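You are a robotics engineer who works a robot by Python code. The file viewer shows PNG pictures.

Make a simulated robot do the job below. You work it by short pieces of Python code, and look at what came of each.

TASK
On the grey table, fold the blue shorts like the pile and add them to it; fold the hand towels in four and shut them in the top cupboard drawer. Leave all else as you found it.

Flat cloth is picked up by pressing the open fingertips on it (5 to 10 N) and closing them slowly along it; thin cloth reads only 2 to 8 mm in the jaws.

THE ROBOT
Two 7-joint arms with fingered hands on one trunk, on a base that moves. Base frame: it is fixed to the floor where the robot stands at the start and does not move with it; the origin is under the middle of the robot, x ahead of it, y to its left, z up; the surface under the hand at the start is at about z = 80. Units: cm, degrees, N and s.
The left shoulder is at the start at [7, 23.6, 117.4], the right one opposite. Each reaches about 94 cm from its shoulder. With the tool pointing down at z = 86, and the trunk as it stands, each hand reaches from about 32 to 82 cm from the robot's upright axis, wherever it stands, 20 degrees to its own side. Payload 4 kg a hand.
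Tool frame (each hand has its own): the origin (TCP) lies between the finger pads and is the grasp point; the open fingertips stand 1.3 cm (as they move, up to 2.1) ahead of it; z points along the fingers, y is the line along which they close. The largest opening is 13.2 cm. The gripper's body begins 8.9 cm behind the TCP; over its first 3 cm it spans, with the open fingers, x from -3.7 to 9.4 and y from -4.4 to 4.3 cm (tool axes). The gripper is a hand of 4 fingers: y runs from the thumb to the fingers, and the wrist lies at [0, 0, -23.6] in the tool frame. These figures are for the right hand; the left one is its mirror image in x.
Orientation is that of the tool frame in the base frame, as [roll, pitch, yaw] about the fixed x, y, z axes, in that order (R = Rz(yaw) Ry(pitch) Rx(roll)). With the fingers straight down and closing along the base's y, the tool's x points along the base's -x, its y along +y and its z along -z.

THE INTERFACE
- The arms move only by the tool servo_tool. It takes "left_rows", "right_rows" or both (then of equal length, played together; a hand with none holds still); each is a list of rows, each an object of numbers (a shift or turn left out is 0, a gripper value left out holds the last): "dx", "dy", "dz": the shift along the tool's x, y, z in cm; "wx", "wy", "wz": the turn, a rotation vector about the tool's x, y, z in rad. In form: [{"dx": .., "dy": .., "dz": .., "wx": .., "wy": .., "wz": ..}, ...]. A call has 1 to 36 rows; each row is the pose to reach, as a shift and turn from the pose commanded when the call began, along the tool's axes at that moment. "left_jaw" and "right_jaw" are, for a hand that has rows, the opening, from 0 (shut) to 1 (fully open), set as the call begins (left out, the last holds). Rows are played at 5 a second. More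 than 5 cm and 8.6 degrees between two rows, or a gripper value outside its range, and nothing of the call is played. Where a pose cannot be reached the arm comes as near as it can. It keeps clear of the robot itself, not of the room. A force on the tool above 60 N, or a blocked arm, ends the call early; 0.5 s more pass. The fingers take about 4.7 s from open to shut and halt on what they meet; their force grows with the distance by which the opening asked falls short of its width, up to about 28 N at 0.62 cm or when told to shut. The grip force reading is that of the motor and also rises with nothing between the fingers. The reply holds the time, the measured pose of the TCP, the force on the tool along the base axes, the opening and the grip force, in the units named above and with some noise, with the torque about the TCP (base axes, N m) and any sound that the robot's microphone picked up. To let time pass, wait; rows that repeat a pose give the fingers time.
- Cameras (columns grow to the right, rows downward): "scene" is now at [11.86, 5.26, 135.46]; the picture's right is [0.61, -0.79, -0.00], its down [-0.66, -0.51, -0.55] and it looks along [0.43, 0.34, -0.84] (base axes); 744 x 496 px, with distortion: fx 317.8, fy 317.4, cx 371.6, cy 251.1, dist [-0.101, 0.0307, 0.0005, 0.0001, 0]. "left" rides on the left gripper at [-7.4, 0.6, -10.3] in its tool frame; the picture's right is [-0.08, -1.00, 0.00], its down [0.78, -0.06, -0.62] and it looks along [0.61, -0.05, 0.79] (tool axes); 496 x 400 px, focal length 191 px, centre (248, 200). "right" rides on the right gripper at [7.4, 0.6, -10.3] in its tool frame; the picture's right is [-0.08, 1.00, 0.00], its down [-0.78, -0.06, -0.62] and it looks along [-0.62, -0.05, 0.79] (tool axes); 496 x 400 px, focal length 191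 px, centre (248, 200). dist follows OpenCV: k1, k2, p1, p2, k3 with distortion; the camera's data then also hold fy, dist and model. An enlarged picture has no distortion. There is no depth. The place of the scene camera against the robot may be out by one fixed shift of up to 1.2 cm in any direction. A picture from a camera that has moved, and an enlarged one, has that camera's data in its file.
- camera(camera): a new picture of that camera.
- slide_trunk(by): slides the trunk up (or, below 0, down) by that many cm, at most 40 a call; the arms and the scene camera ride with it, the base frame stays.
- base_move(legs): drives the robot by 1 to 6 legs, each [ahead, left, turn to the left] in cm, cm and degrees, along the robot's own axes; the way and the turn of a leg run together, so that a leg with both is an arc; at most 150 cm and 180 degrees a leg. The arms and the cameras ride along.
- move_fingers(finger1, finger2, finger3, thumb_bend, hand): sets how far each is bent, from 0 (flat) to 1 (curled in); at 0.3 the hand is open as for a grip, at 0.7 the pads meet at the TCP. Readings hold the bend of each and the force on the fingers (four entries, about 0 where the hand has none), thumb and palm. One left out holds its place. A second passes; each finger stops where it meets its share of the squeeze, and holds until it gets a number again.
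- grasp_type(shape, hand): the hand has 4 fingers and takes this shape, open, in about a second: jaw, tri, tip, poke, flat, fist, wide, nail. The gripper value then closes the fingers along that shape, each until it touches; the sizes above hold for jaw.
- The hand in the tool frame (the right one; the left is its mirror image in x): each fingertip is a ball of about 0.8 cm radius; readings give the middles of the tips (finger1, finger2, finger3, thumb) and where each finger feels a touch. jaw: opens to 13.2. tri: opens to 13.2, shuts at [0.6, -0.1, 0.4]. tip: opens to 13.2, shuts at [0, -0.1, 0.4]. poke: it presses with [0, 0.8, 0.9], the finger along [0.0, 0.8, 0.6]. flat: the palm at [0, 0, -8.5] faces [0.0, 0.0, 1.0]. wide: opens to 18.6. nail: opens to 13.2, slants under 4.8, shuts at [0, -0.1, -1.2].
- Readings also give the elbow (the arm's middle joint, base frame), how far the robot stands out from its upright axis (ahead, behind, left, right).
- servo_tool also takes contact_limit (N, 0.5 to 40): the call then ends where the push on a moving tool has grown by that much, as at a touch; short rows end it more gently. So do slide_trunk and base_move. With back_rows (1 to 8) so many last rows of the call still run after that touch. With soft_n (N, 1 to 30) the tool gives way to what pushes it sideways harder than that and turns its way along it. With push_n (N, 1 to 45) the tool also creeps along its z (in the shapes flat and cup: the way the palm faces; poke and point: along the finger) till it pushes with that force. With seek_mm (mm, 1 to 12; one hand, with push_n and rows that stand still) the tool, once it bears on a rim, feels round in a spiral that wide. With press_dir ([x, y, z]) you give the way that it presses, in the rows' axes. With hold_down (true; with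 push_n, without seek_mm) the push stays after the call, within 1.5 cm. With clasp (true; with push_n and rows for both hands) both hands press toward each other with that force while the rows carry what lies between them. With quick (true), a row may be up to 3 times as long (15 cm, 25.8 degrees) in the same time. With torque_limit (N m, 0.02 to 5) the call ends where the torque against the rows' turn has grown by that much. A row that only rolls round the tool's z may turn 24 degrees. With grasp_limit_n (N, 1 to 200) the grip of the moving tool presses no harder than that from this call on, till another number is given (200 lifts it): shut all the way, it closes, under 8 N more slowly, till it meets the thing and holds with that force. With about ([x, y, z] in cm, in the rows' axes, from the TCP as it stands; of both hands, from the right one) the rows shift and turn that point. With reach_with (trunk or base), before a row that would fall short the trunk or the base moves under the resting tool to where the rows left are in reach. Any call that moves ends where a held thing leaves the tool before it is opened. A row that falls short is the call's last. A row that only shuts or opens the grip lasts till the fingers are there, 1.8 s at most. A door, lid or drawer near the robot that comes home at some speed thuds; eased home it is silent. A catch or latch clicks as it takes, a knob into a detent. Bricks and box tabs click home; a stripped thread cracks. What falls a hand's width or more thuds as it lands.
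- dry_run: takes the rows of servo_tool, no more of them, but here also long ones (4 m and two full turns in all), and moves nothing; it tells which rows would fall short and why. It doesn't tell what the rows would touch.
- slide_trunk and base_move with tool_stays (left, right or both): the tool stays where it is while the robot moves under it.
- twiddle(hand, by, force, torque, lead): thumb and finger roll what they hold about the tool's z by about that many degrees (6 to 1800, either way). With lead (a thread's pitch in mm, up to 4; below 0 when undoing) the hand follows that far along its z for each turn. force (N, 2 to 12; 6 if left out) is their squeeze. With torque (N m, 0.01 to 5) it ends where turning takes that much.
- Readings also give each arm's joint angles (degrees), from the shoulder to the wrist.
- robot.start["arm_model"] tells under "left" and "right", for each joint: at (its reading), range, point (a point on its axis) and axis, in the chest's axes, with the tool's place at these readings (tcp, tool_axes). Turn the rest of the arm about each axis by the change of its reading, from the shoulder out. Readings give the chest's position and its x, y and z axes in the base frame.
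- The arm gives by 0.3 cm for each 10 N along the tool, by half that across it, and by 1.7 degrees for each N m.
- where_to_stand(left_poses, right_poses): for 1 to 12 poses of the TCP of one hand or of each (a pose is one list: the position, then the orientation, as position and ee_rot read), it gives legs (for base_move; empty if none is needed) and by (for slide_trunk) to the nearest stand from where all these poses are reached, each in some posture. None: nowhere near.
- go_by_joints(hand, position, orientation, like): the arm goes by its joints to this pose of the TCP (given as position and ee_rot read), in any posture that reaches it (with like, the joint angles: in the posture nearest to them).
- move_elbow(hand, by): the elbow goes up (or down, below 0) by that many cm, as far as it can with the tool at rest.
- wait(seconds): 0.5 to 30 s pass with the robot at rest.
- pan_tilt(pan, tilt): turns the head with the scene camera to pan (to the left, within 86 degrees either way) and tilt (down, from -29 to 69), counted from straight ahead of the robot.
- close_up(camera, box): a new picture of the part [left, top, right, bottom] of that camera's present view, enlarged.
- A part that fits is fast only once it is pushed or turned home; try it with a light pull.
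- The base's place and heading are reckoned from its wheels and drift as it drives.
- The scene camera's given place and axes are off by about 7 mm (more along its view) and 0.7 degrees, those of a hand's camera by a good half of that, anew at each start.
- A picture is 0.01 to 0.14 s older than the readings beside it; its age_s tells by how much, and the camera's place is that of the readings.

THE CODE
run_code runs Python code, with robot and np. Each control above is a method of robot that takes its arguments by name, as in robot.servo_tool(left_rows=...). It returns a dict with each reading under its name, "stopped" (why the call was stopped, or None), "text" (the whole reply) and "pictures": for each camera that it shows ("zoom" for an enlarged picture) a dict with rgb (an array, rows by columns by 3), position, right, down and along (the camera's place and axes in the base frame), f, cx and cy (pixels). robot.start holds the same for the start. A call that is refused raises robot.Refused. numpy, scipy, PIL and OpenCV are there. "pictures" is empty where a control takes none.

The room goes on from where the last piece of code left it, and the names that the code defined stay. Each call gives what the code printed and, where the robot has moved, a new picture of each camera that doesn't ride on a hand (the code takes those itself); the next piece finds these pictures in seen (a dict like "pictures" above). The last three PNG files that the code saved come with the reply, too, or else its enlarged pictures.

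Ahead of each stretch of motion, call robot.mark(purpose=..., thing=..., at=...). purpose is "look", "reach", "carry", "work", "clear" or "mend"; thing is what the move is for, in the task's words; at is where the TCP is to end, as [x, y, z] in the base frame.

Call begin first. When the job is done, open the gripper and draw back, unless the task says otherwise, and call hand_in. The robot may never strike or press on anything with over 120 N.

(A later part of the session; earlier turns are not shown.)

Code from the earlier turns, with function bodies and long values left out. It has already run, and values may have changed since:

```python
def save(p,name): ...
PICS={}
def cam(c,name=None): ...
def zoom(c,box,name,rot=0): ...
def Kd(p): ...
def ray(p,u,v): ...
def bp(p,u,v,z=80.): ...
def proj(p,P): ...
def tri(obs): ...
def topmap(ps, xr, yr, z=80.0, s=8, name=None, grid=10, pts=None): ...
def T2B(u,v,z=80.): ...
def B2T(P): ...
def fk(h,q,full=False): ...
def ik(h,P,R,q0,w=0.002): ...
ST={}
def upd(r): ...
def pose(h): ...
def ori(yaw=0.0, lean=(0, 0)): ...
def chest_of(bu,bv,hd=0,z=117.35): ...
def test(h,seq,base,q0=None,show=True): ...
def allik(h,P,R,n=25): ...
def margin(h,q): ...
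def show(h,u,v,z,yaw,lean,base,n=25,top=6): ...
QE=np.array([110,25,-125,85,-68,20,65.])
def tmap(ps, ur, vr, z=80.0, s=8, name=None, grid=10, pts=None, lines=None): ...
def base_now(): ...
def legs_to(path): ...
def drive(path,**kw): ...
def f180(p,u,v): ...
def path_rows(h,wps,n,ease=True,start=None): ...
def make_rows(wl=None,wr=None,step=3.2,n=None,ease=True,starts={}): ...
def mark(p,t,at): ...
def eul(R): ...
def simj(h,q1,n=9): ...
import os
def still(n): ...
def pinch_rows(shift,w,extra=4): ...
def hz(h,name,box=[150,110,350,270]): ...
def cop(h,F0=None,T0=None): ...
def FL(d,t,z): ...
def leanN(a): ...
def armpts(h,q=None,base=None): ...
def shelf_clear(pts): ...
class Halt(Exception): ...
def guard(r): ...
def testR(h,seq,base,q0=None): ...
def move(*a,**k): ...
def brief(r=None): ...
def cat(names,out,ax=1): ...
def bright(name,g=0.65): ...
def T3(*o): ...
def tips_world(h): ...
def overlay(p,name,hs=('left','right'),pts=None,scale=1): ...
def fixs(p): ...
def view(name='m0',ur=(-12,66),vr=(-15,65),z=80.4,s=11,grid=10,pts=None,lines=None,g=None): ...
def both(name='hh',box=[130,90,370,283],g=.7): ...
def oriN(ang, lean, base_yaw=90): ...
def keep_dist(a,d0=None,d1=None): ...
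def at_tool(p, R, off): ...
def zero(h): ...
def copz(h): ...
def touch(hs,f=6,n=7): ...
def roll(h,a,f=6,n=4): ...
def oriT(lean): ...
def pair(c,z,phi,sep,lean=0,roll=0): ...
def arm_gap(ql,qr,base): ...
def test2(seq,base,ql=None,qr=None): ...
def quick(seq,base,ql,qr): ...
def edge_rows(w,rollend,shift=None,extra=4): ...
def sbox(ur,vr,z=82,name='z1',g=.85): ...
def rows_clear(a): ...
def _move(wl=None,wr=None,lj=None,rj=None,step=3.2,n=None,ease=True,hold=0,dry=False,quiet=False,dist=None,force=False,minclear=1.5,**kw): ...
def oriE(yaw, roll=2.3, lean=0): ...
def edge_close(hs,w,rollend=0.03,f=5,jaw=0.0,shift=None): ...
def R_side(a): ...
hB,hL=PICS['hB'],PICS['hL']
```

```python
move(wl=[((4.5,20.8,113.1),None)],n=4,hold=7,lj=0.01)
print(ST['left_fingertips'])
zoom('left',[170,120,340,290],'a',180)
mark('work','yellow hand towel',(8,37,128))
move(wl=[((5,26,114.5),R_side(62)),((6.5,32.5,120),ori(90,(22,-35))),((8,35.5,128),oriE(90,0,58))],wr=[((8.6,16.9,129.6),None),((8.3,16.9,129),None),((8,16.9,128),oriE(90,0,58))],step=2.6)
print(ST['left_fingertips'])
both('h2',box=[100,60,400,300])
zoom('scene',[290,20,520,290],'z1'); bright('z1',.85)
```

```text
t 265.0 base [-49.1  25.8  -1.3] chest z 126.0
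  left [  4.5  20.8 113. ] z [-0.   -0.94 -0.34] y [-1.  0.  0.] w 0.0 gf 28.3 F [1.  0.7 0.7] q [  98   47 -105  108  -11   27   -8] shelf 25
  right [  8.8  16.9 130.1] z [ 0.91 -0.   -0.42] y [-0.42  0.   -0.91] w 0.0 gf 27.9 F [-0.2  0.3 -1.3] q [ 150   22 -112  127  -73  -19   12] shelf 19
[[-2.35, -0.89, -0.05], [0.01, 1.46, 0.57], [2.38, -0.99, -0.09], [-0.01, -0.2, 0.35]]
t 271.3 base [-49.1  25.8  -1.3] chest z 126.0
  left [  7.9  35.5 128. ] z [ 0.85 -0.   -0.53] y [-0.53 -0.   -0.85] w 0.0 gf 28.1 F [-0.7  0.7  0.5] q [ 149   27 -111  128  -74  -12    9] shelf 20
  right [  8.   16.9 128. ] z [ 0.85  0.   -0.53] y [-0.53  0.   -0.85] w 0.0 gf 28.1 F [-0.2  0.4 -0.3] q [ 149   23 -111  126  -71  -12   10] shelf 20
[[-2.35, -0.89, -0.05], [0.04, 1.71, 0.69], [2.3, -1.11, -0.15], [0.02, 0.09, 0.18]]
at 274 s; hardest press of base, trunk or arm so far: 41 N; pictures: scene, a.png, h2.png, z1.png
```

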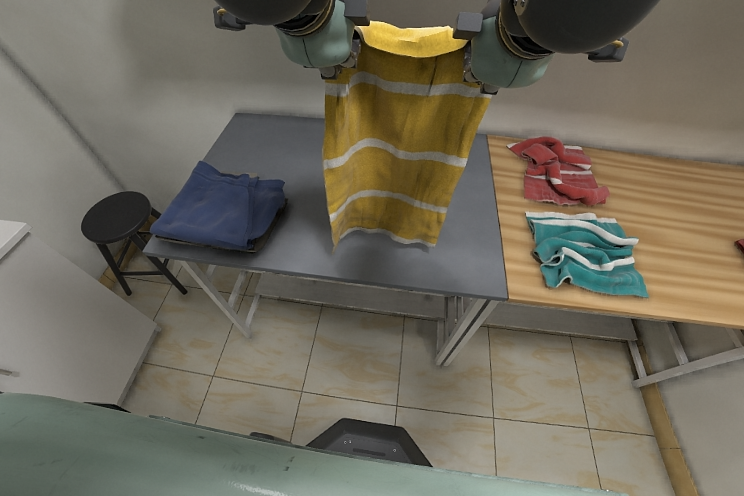

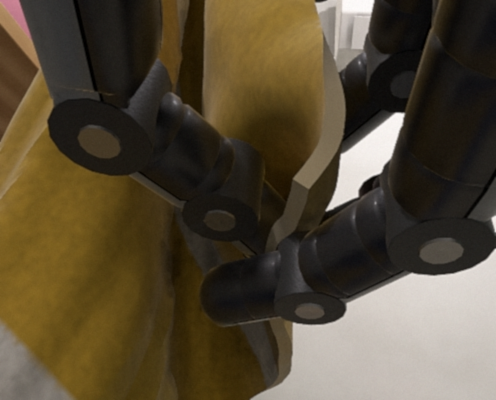

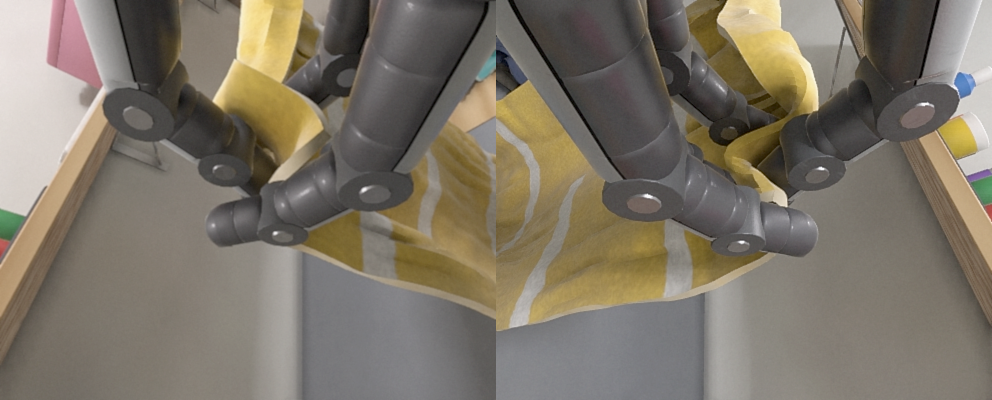

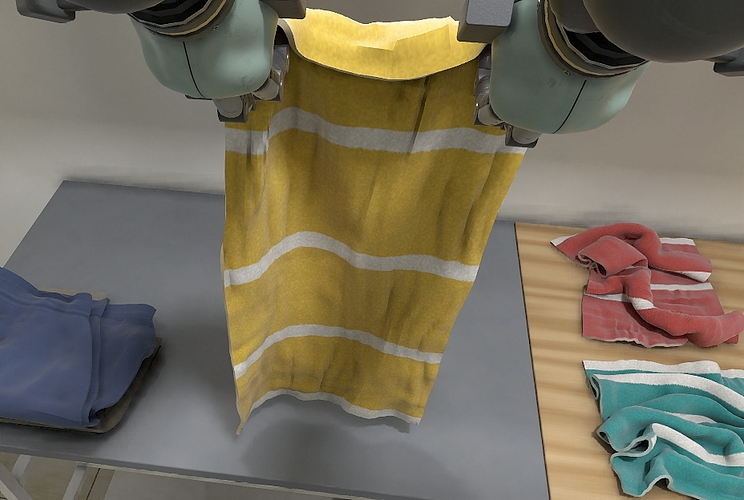

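```python
Q=[pair((8,26.2),128,90,21,58)]
move(wl=[q[0] for q in Q],wr=[q[1] for q in Q],n=5,hold=3)
zoom('scene',[290,20,520,290],'z1'); bright('z1',.85); hC=fixs(PICS['z1'])
pl=cam('left','l2'); pr=cam('right','r2'); cat(['l2','r2'],'h2')
```

```text
t 276.2 base [-49.1  25.8  -1.3] chest z 126.0
  left [  8.   36.7 128. ] z [ 0.85  0.01 -0.53] y [-0.53  0.   -0.85] w 0.0 gf 27.6 F [-0.8 -0.6  0.3] q [ 150   28 -112  128  -73  -12    8] shelf 20
  right [  8.   15.7 128. ] z [ 0.85 -0.   -0.53] y [-0.53 -0.01 -0.85] w 0.0 gf 27.7 F [ 0.   1.7 -0.5] q [ 149   25 -112  126  -72  -12    8] shelf 20
at 278 s; hardest press of base, trunk or arm so far: 41 N; pictures: scene, z1.png, h2.png
```

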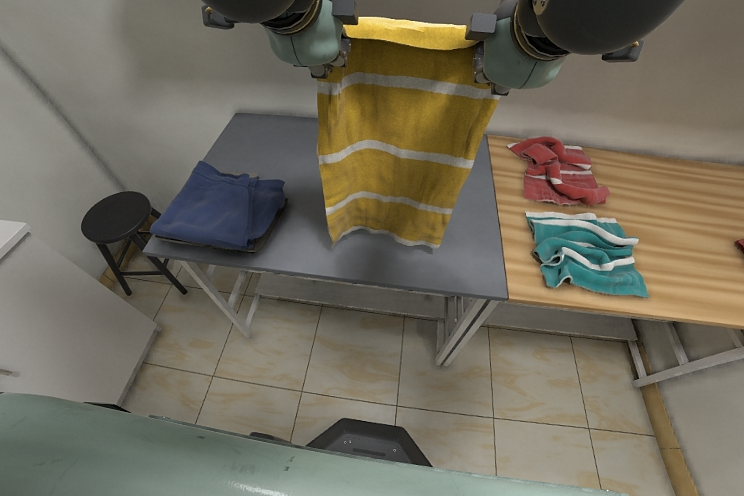

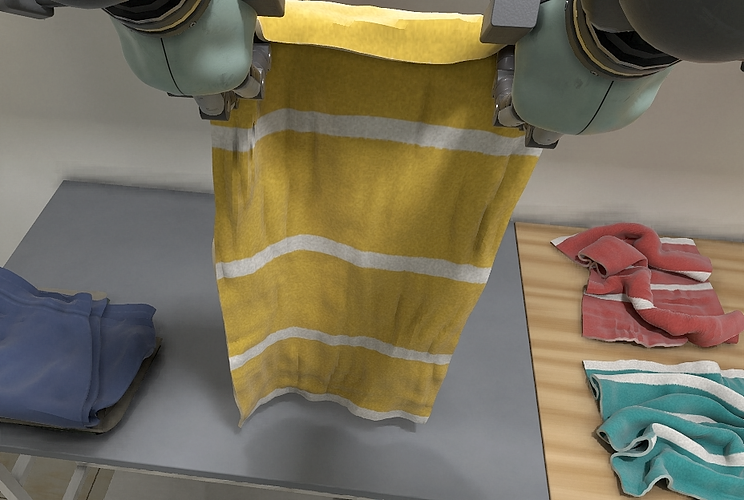

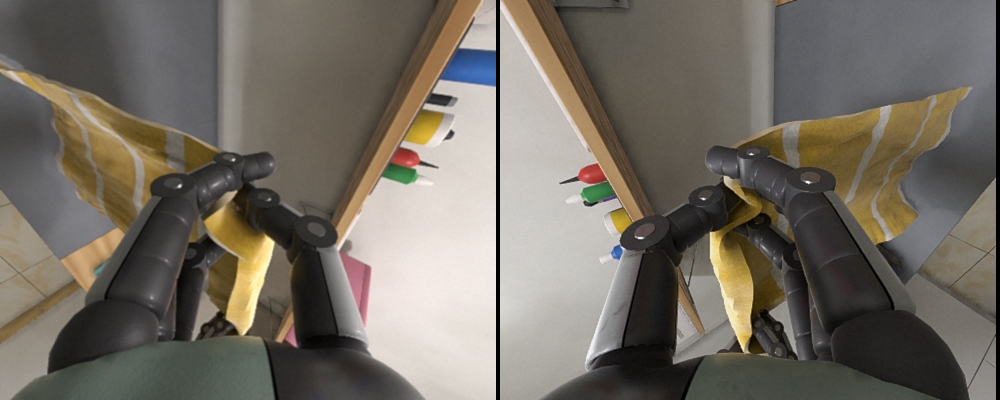

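```python
print('R bottom',T3((hC,427,422),(pr,471,87)))
print('L bottom',T3((hC,241,427),(pr,418,214)))
print('stripe1 R',T3((hC,540,150),(pr,290,124)))
print('stripe2 R',T3((hC,489,277),(pr,386,105)))
```

```text
R bottom (array([ 9.7, 15. , 84.9]), array([0.5, 0.5]))
L bottom (array([ 6.4, 39.7, 84.7]), array([0.9, 0.9]))
stripe1 R (array([ 10.1,  12.8, 121.8]), array([0.7, 0.7]))
stripe2 R (array([  9.8,  13.5, 109.2]), array([0.5, 0.5]))
at 278 s; hardest press of base, trunk or arm so far: 41 N; pictures: none, as the robot has not moved
```

```python
vc=26.5; sep=21
Q=[pair((1,vc),125,90,sep,52),pair((4.5,vc),122.3,90,sep,50),pair((9,vc),119.3,90,sep,48),pair((27.7,vc),100.3,90,sep,38)]
move(wl=[q[0] for q in Q],wr=[q[1] for q in Q],step=2.2,dist=True)
view('m1',ur=(-5,45),vr=(0,55),s=14,grid=5,g=.85)
both('h2',box=[100,0,400,300])
```

```text
t 283.5 base [-49.1  25.8  -1.3] chest z 125.9
  left [ 27.8  37.  100.4] z [ 0.62 -0.   -0.78] y [-0.78  0.01 -0.62] w 0.0 gf 28.1 F [-0.6 -1.5  0.1] q [ 110   18 -124   82  -48  -12  -26] shelf 17
  right [ 27.8  16.1 100.4] z [ 0.62  0.   -0.78] y [-0.78 -0.   -0.62] w 0.0 gf 28.2 F [-0.1  1.8 -0.4] q [ 110   13 -125   78  -48  -10  -24] shelf 17
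at 284 s; hardest press of base, trunk or arm so far: 41 N; pictures: scene, m1.png, h2.png
```

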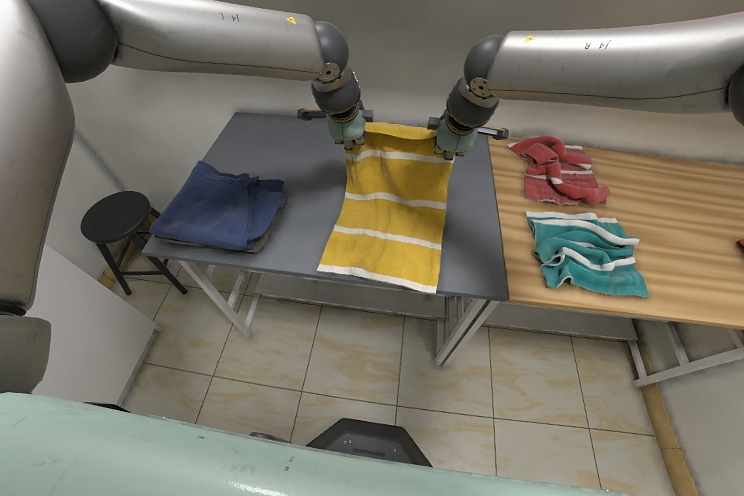

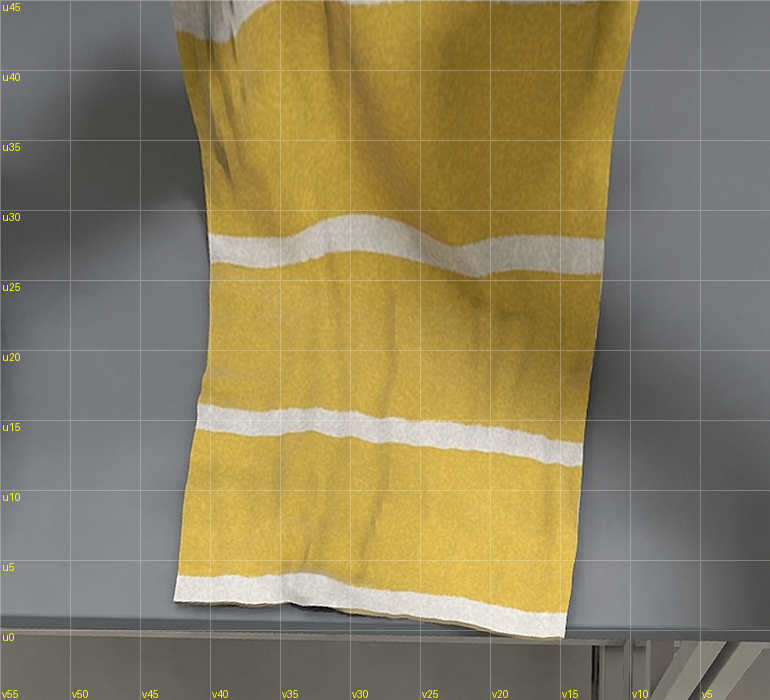

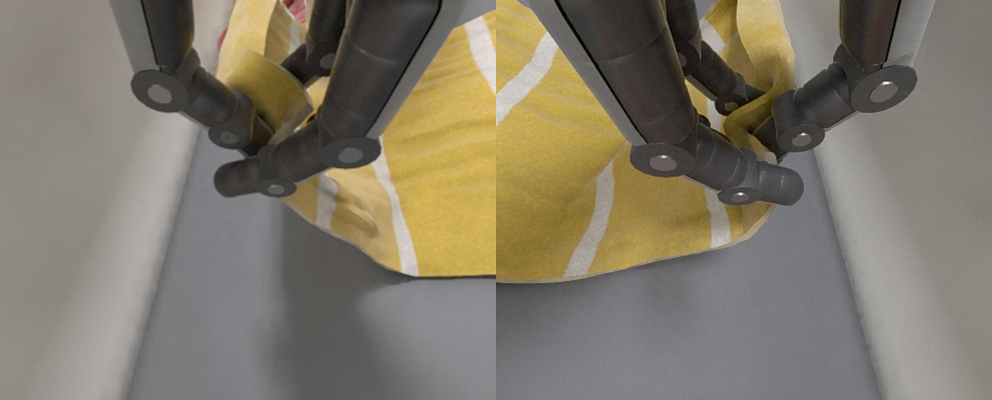

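```python
Q=[pair((23.5,26.6),98.6,87,sep,37),pair((15,27.3),90.8,85,sep,36),pair((7.5,28),84.3,84.5,sep,35),pair((5.7,28.15),83.0,84.5,sep,35)]
move(wl=[q[0] for q in Q],wr=[q[1] for q in Q],step=2.0,dist=True)
view('m1',ur=(-5,45),vr=(0,55),s=14,grid=5,g=.85)
both('h2',box=[100,0,400,300])
```

```text
t 287.6 base [-49.1  25.8  -1.3] chest z 126.1
  left [ 6.6 38.6 83.1] z [ 0.57 -0.05 -0.82] y [-0.82  0.07 -0.57] w 0.0 gf 28.3 F [-0.5 -1.1  0.7] q [  93   32 -126  114  -44  -45  -22] shelf 35
  right [ 4.7 17.8 83. ] z [ 0.57 -0.05 -0.82] y [-0.82  0.08 -0.57] w 0.0 gf 28.3 F [ 0.   1.3 -0.2] q [  94   12 -126  110  -62  -42   12] shelf 33
at 288 s; hardest press of base, trunk or arm so far: 41 N; pictures: scene, m1.png, h2.png
```

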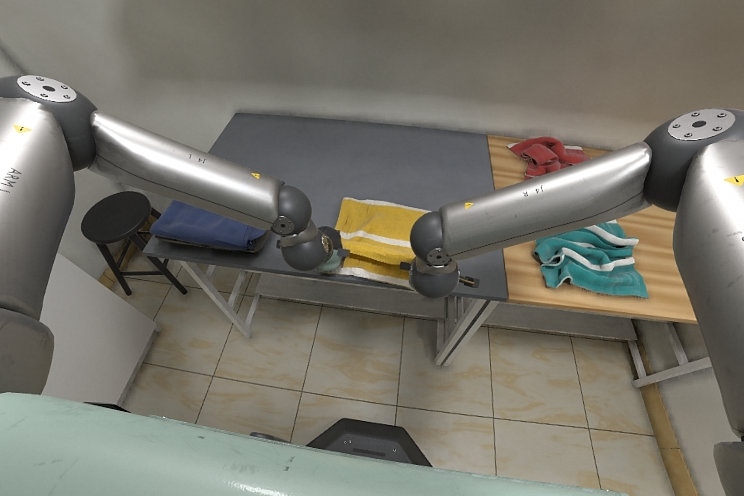

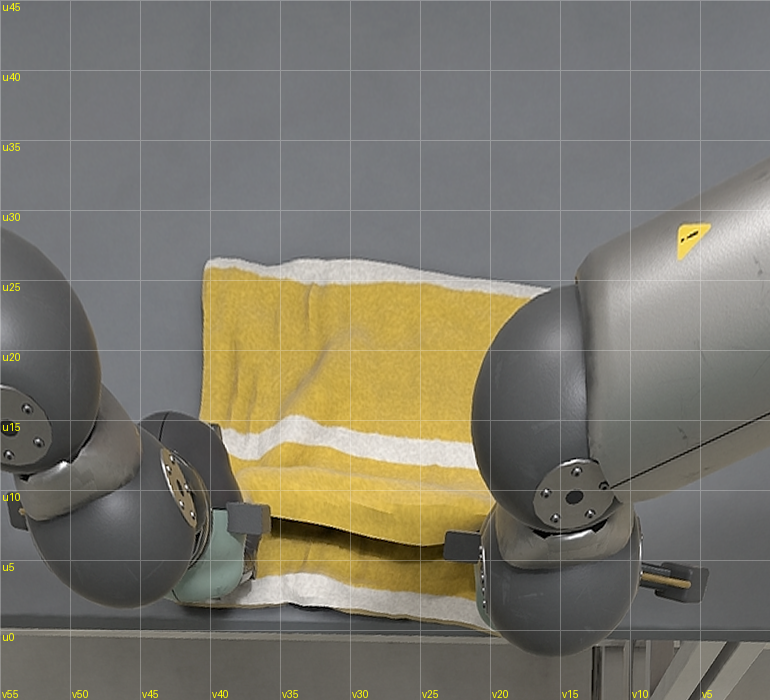

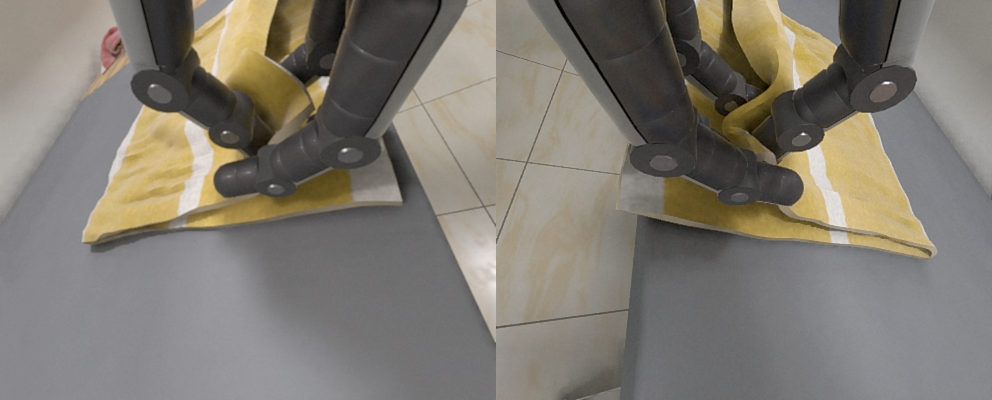

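```python
move(wl=[((6.0,38.8,83.0),None)],wr=[((3.4,17.9,83.0),None)],n=2,quiet=True)
mark('clear','yellow hand towel',(-2,10,92))
move(wl=[((5.5,38.9,83.3),None),((3,39.2,83.8),None),((0,41,86),oriE(84.5,0,25)),((1,46,92),oriE(60,0,5))],wr=[((2.9,17.9,83.3),None),((0.4,18,83.8),None),((-2.5,17,86),oriE(84.5,0,25)),((0,10,92),oriE(60,0,5))],lj=0.3,rj=0.3,step=1.9)
view('m1',ur=(-5,45),vr=(0,55),s=14,grid=5,g=.85)
both('h2',box=[60,60,440,340])
```

```text
t 292.1 base [-49.1  25.8  -1.3] chest z 126.0
  left [ 1.  46.1 92. ] z [ 0.07 -0.04 -1.  ] y [-0.86  0.5  -0.09] w 3.99 gf 0.0 F [-0.5 -0.3 -0.2] q [ 107   43 -118  114  -66    2  -50] shelf 29
  right [-0.1 10.  92. ] z [ 0.07 -0.04 -1.  ] y [-0.86  0.5  -0.08] w 4.03 gf 0.1 F [-0.2 -0.1 -0.2] q [ 106   30 -117  112  -70    2   20] shelf 30
at 292 s; hardest press of base, trunk or arm so far: 41 N; pictures: scene, m1.png, h2.png
```

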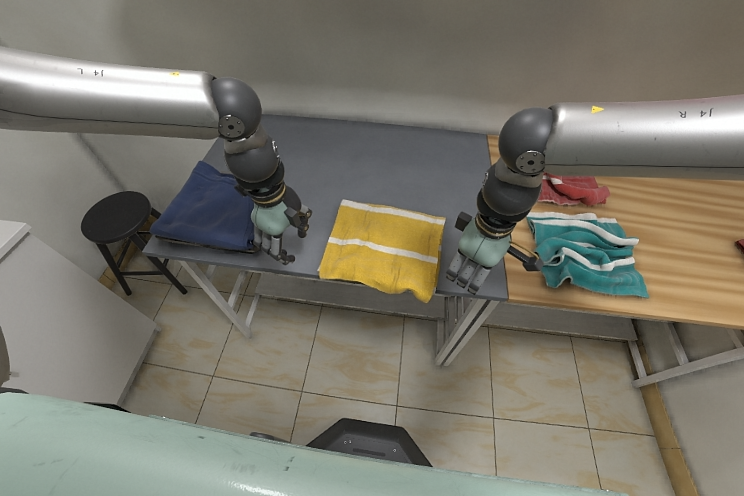

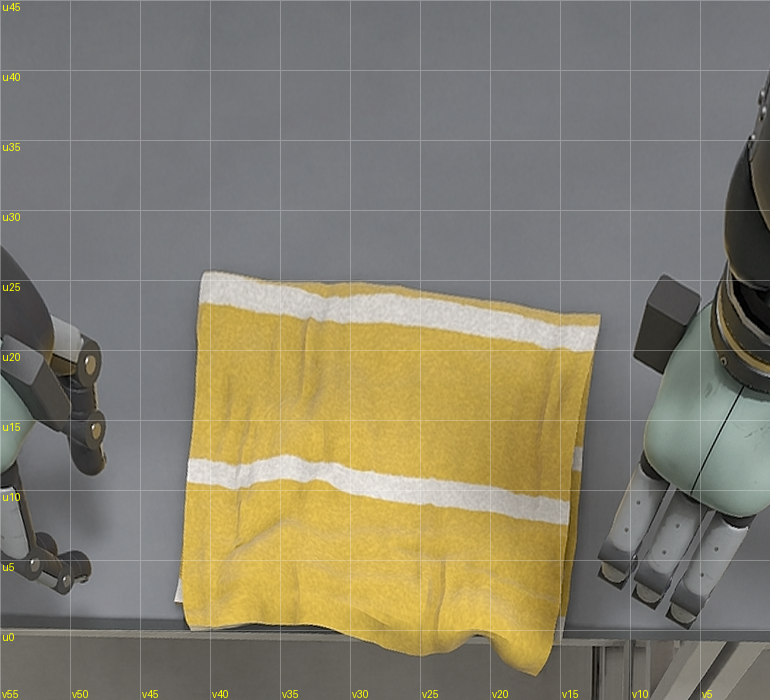

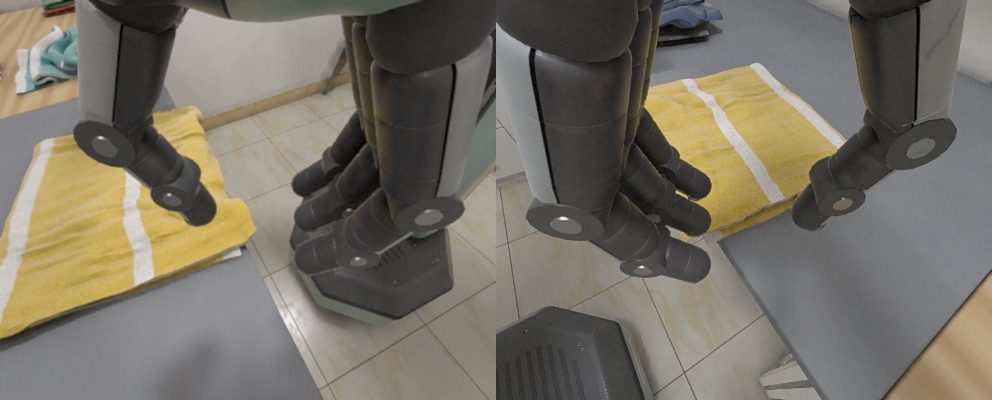

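```python
mark('reach','yellow hand towel',(12.6,39.5,81.7))
guard(drive([(-38,32,0)]))
move(wl=[((6,60,95),oriE(75,0,3)),((0,68,96),oriE(90,0,0))],wr=[((12,28,90.5),oriE(30,2)),((12.7,39.3,86),oriE(-4,2.3))],rj=0.4,step=3.4)
zoom('right',[120,40,400,290],'yr',180)
tmap([PICS['yr']],(-2,30),(26,52),z=80.8,s=18,name='m1',grid=2.5); cat(['yr','m1'],'m2'); bright('m2',.8)
view('m1',ur=(-5,45),vr=(0,55),s=14,grid=5,g=.85)
```

```text
t 294.0 base [-38.1  32.    0.3] chest z 126.0
  left [11.5 53.4 92. ] z [ 0.07 -0.04 -1.  ] y [-0.87  0.48 -0.09] w 3.99 gf 0.0 F [0.  0.1 0.2] q [ 108   43 -118  114  -66    2  -50] shelf 19
  right [11.2 17.3 92. ] z [ 0.07 -0.04 -1.  ] y [-0.87  0.48 -0.08] w 4.03 gf 0.0 F [-0.1 -0.1  0. ] q [ 106   30 -116  113  -70    2   20] shelf 19
t 297.8 base [-38.2  32.    0.3] chest z 126.0
  left [ 0.  67.9 95.9] z [ 0. -0. -1.] y [-1.  0. -0.] w 3.99 gf 0.1 F [-0.7 -0.3  0. ] q [ 119   74 -120  131  -83    4  -35] shelf 27
  right [12.7 39.3 86. ] z [-0.   -0.04 -1.  ] y [ 0.07  1.   -0.04] w 5.21 gf 0.1 F [-0.1 -0.4  0. ] q [  94   -6 -113   76  -71    9   87] shelf 19
at 298 s; hardest press of base, trunk or arm so far: 41 N; pictures: scene, m2.png, m1.png
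```

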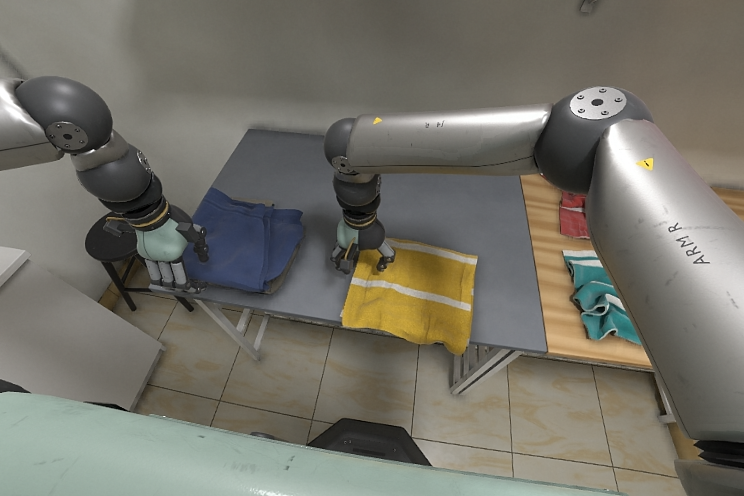

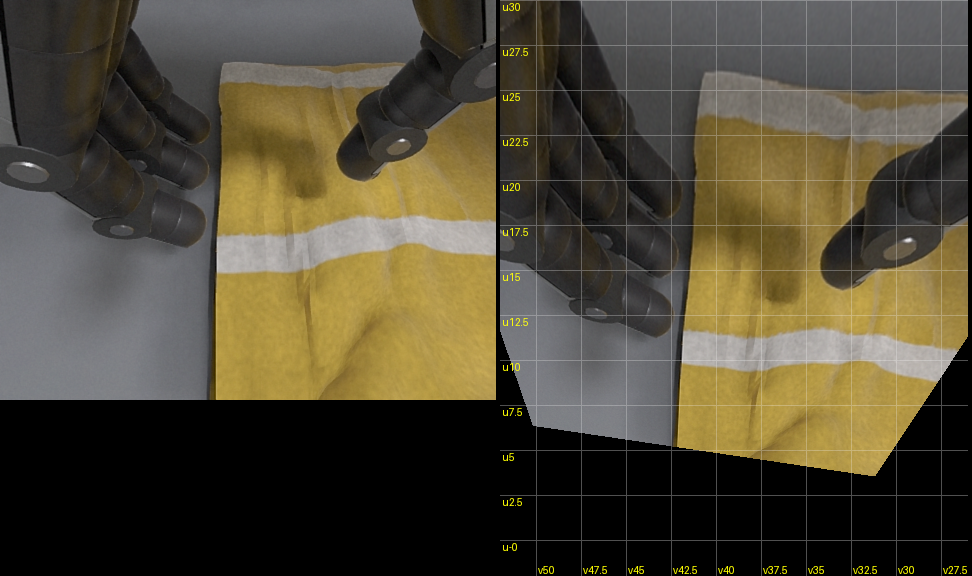

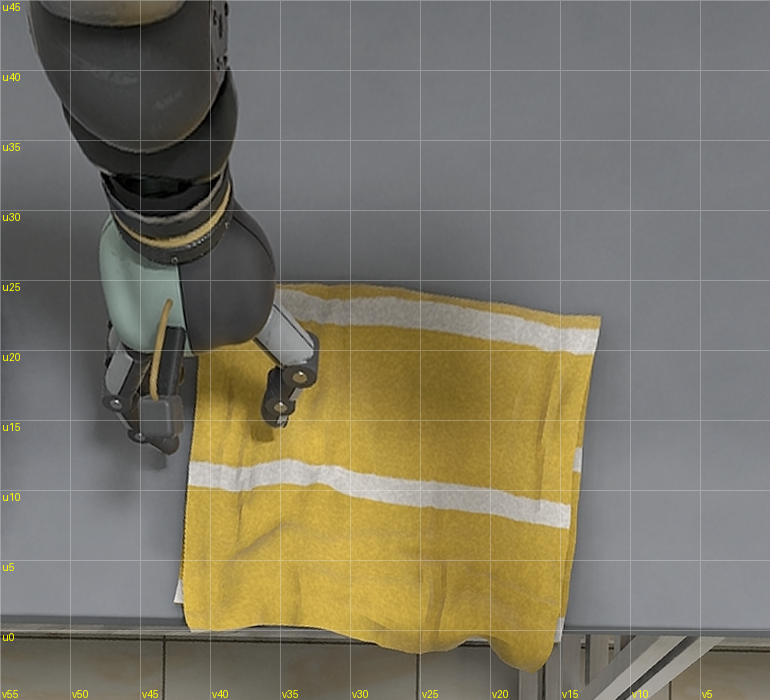

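```python
move(wr=[((12.4,39.6,82.3),oriE(-4,2.3))],n=4,quiet=True)
touch(['right'],5,7)
zoom('right',[150,110,350,290],'a',180)
edge_close(['right'],5.2,rollend=0.02,f=5,jaw=0.02)
zoom('right',[150,110,350,290],'b',180); cat(['a','b'],'z2'); bright('z2',.8)
```

```text
t 300.6 base [-38.2  32.    0.3] chest z 126.0
  left [ 0.  67.9 96. ] z [ 0.01 -0.   -1.  ] y [-1.    0.   -0.01] w 3.99 gf 0.0 F [-0.4 -0.2 -0.1] q [ 119   74 -120  130  -83    4  -35] shelf 27
  right [12.4 39.6 81.5] z [-0.   -0.05 -1.  ] y [ 0.07  1.   -0.05] w 5.25 gf 0.1 F [0.3 0.1 4.2] q [  89   -8 -116   71  -68    7   85] shelf 22
right cop (array([-0.3,  0.2, -4.3]), array([18., -4., -1.]), np.float64(-0.9), np.float64(-4.3)) [[2.37, 3.37, 0.53], [0.04, 3.33, 0.57], [-2.3, 3.41, 0.47], [0.01, -3.57, 0.32]]
t 303.7 base [-38.2  32.    0.3] chest z 126.0
  left [ 0.  67.9 96. ] z [ 0.01 -0.   -1.  ] y [-1.    0.   -0.01] w 3.99 gf 0.1 F [-0.5 -0.2  0. ] q [ 119   74 -120  130  -83    4  -35] shelf 27
  right [12.3 37.5 81.6] z [-0.   -0.05 -1.  ] y [ 0.07  1.   -0.05] w 0.73 gf 22.7 F [-0.   0.7  3.9] q [  90   -5 -115   75  -68    6   86] shelf 22
right [[2.25, 0.38, 0.38], [0.03, 0.97, 0.55], [-2.32, 0.51, 0.31], [0.03, -1.3, 0.14]]
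at 304 s; hardest press of base, trunk or arm so far: 41 N; pictures: scene, z2.png
```

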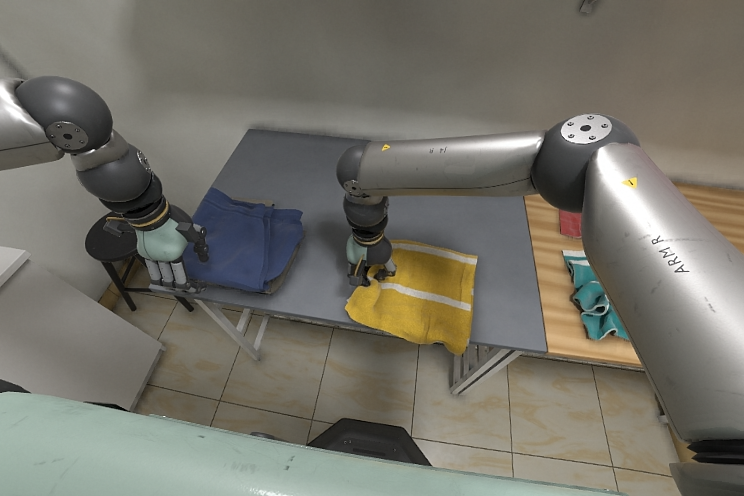

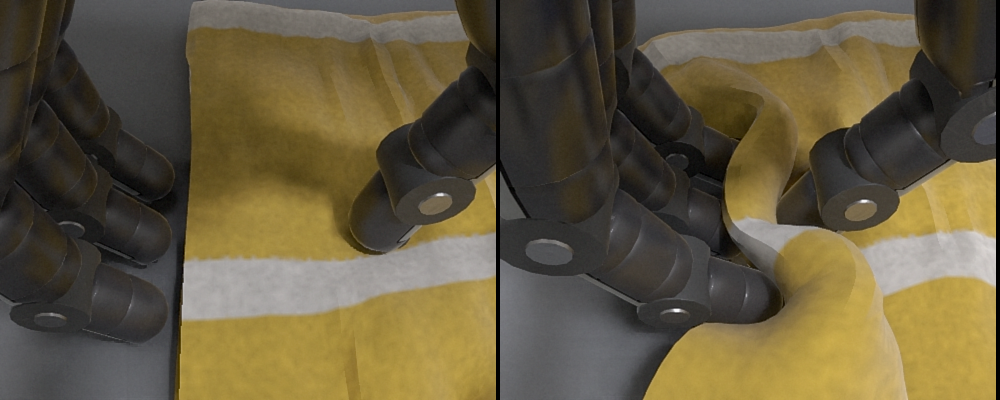

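```python
mark('work','yellow hand towel',(10.9,21,83.6))
move(wr=[((12.2,36.8,83.3),None),((11.9,33,87),oriE(-5,0,-5)),((11.5,29,90),oriE(-5,0,-15))],step=1.6)
zoom('right',[90,20,410,300],'a',180); sbox((-5,32),(8,48),84,'b'); cat(['a','b'],'z2')
zoom('left',[100,130,330,330],'z3',180)
```

```text
t 306.2 base [-38.2  32.    0.3] chest z 126.1
  left [ 0. 68. 96.] z [ 0. -0. -1.] y [-1.  0. -0.] w 3.99 gf 0.1 F [-0.5 -0.2 -0.1] q [ 119   74 -120  130  -83    4  -36] shelf 27
  right [11.5 29.  89.9] z [ 0.02  0.25 -0.97] y [0.08 0.96 0.26] w 0.43 gf 10.7 F [-0.2 -0.1 -0.6] q [  95   28 -107  106  -60    2   83] shelf 19
at 307 s; hardest press of base, trunk or arm so far: 41 N; pictures: scene, z2.png, z3.png
```

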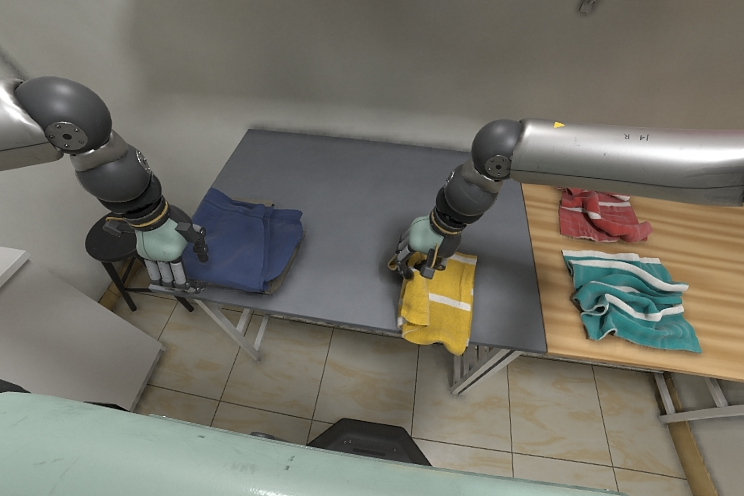

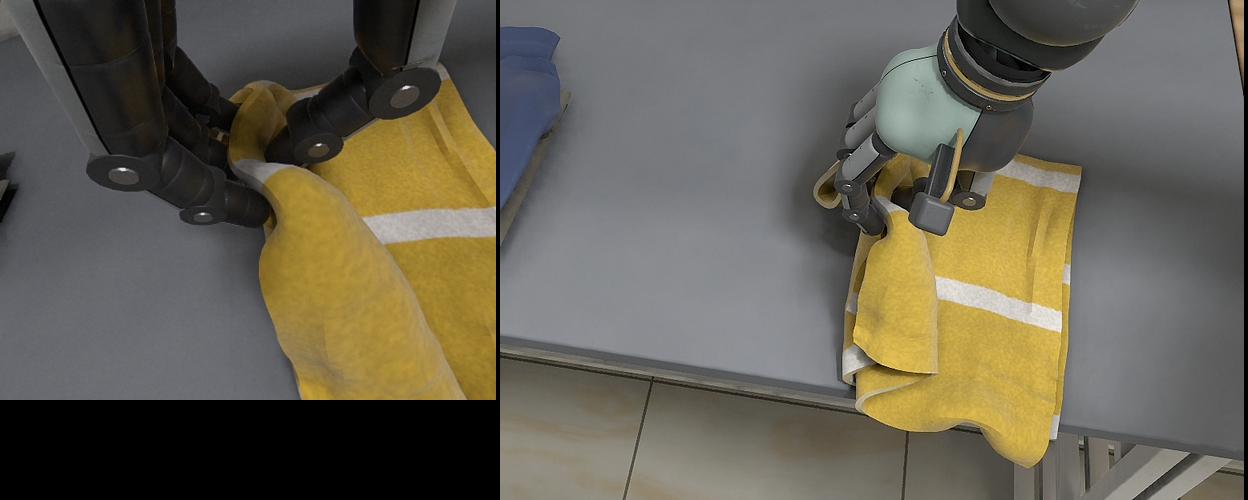

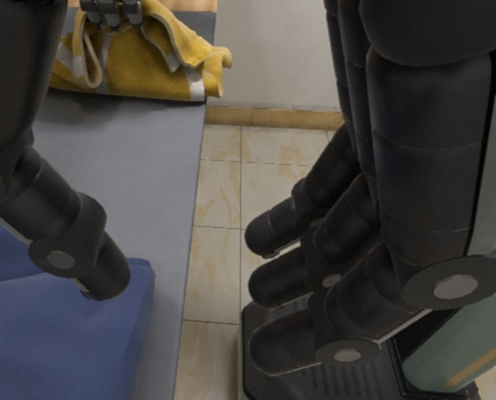

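```python
mark('mend','yellow hand towel',(12.4,39,82))
move(wr=[((11.9,33.5,86.8),oriE(-5,0,-3)),((12.3,38.0,82.4),oriE(-4,0,3))],step=1.8,quiet=True)
move(wr=[((12.4,39.3,82.3),None),((12.4,41,83),None),((11.5,41,88),oriE(-4,0,0))],rj=0.33,step=0.9)
view('m1',ur=(-5,45),vr=(0,55),s=14,grid=5,g=.85)
def pairv(c,z,phi,sep,lean=0): return pair(c,z,phi,sep,lean)
for b in [(-36,52,-25),(-36,55,-30),(-34,58,-35),(-38,50,-25),(-36,48,-20)]:
    print(b,quick([pair((12.2,39.7),81.7,-5,16),pair((11.2,28.5),90,-5,16,-15),pair((10.6,20),83.5,-5,16,-35)],b+(126,),np.array([100,10,-120,70,-60,20,-100]),QE))
```

```text
t 312.3 base [-38.2  32.    0.3] chest z 126.9
  left [ 0.  67.9 95.9] z [ 0. -0. -1.] y [-1.  0. -0.] w 3.99 gf 0.1 F [-0.2 -0.4  0. ] q [ 118   74 -121  130  -82    3  -36] shelf 27
  right [11.6 41.  88. ] z [-0.  0. -1.] y [ 0.07  1.   -0.  ] w 4.32 gf 0.2 F [-0.1 -0.4 -0.3] q [  95   -6 -112   78  -69   10   90] shelf 19
(-36, 52, -25) [(np.float64(0.0), 15, 11), (np.float64(0.0), 10, 17), (np.float64(8.4), 15, 22)]
(-36, 55, -30) [(np.float64(0.0), 15, 10), (np.float64(0.0), 10, 18), (np.float64(8.5), 15, 23)]
(-34, 58, -35) [(np.float64(0.0), 16, 7), (np.float64(0.0), 11, 17), (np.float64(8.2), 15, 23)]
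(-38, 50, -25) [(np.float64(0.0), 15, 13), (np.float64(0.0), 10, 17), (np.float64(7.9), 15, 23)]
(-36, 48, -20) [(np.float64(0.0), 14, 12), (np.float64(0.0), 11, 17), (np.float64(8.1), 15, 22)]
at 312 s; hardest press of base, trunk or arm so far: 41 N; pictures: scene, m1.png
```

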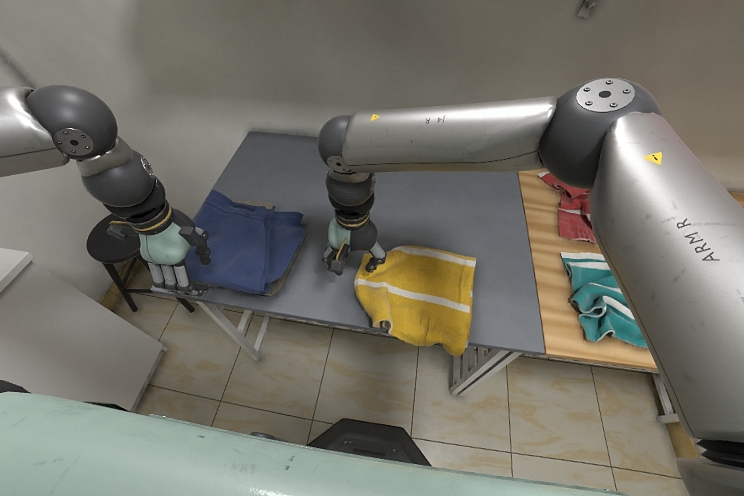

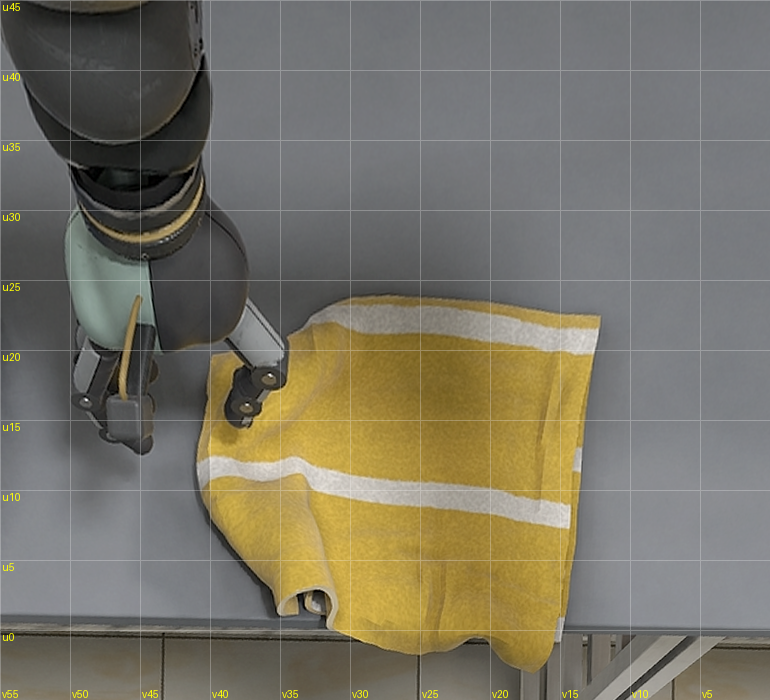

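```python
mark('mend','yellow hand towel',(4,35,82))
guard(drive([(-36,51,-25)],tool_stays='right'))
move(wl=[((20,52,92),oriE(40,0)),((21,39.5,87),oriE(-5,0))],wr=[((7,38,87.5),oriE(0,0)),((4,36,86.5),oriE(5,0))],lj=0.33,step=3.2)
zoom('left',[120,60,400,310],'yl');zoom('right',[120,60,400,310],'yr',180); cat(['yl','yr'],'z2'); bright('z2',.85)
tmap([PICS['yl']],(10,32),(24,48),z=81,s=22,name='a',grid=2.5);tmap([PICS['yr']],(-5,17),(24,48),z=81,s=22,name='b',grid=2.5); cat(['a','b'],'m1'); bright('m1',.85)
sbox((-4,28),(24,46),82,'z1');
```

```text
t 317.0 base [-35.9  50.9 -25.7] chest z 127.0
  left [14.1 66.5 95.9] z [ 0. -0. -1.] y [-0.9   0.44 -0.  ] w 3.99 gf 0.1 F [-0.3  0.  -0.2] q [ 118   74 -121  130  -82    3  -36] shelf 13
  right [11.4 40.4 88. ] z [-0. -0. -1.] y [ 0.08  1.   -0.  ] w 4.32 gf 0.0 F [-0.2 -0.2 -0.2] q [  97  -10 -114   81  -66   11   70] shelf 20
t 320.4 base [-35.9  50.9 -25.7] chest z 126.9
  left [21.  39.4 87. ] z [-0.  0. -1.] y [0.09 1.   0.  ] w 4.36 gf 0.0 F [-0.5 -0.4 -0.2] q [ 101   22 -124   89  -60   10  -92] shelf 10
  right [ 4.  35.9 86.5] z [-0. -0. -1.] y [-0.09  1.   -0.  ] w 4.32 gf 0.1 F [-0.3 -0.2 -0.2] q [  97    2 -115  101  -64    3   68] shelf 26
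at 320 s; hardest press of base, trunk or arm so far: 41 N; pictures: scene, z2.png, m1.png, z1.png
```

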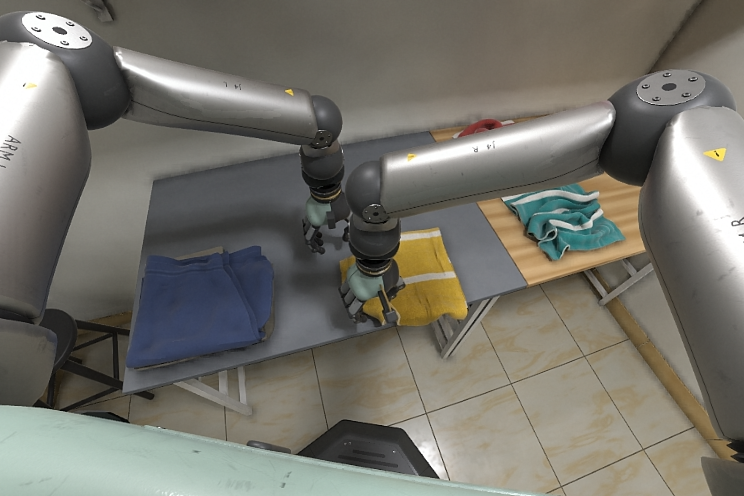

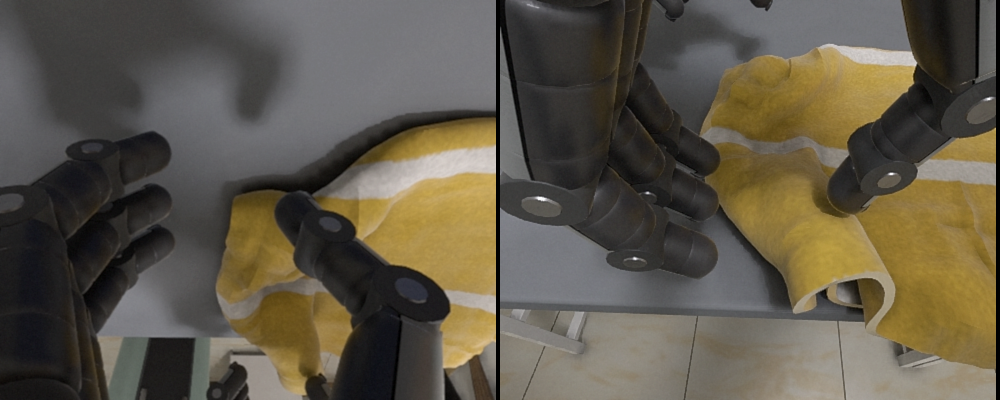

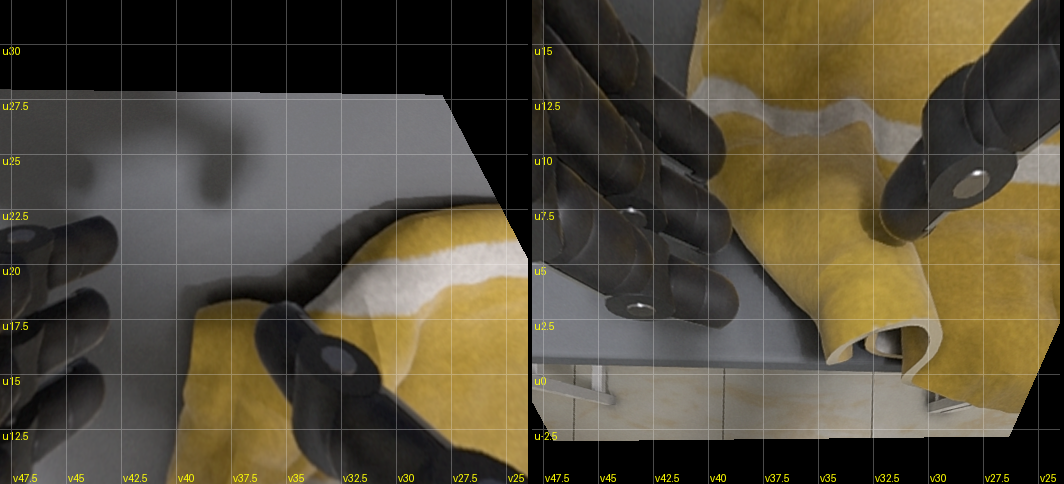

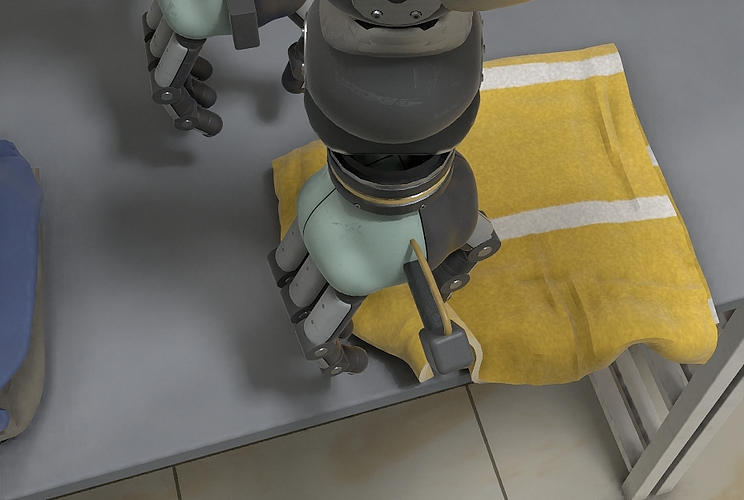

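```python
b=(-37,5,24)
print(quick([pair((11.3,15.4),81.7,173,16),pair((8,18),107,150,16)],b+(126.9,),QE,np.array([100,10,-120,70,-60,20,-80])))
mark('mend','yellow hand towel',(19.2,14.4,81.7))
guard(drive([b]))
L,R_=pair((11.3,15.4),86,173,16,2)
move(wl=[((5,30,88.5),oriE(110,0)),L],wr=[((12,17,88.5),oriE(115,0)),R_],step=3.2)
zoom('left',[120,60,400,310],'yl',180);zoom('right',[120,60,400,310],'yr'); cat(['yl','yr'],'z2'); bright('z2',.85)
tmap([PICS['yl']],(-5,17),(4,28),z=80.8,s=22,name='a',grid=2.5);tmap([PICS['yr']],(8,30),(4,28),z=80.8,s=22,name='b',grid=2.5); cat(['a','b'],'m1'); bright('m1',.85)
```

```text
[(np.float64(0.0), 15, 11), (np.float64(0.0), 16, 12)]
t 323.1 base [-36.8   5.2  24.1] chest z 126.9
  left [ 8.6 40.8 87.1] z [-0.  0. -1.] y [-0.7   0.71  0.  ] w 4.36 gf 0.1 F [-0.2 -0.5 -0.3] q [ 101   22 -124   90  -60   10  -92] shelf 22
  right [ 0.3 25.6 86.5] z [-0.  0. -1.] y [-0.82  0.58  0.  ] w 4.32 gf 0.0 F [-0.1 -0.9 -0.1] q [  97    2 -115  101  -64    3   68] shelf 14
t 329.1 base [-37.2   5.2  23.8] chest z 127.0
  left [ 3.3 16.5 86. ] z [-0.    0.04 -1.  ] y [-0.13 -0.99 -0.03] w 4.36 gf 0.1 F [-0.4 -0.7 -0.5] q [  92   -2 -110   98  -72   -1   68] shelf 26
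  right [19.1 14.6 86.1] z [ 0.01  0.04 -1.  ] y [-0.12 -0.99 -0.04] w 4.32 gf 0.0 F [ 0.1 -0.3 -0.2] q [ 102   23 -128   94  -55    9  -79] shelf 11
at 329 s; hardest press of base, trunk or arm so far: 41 N; pictures: scene, z2.png, m1.png
```

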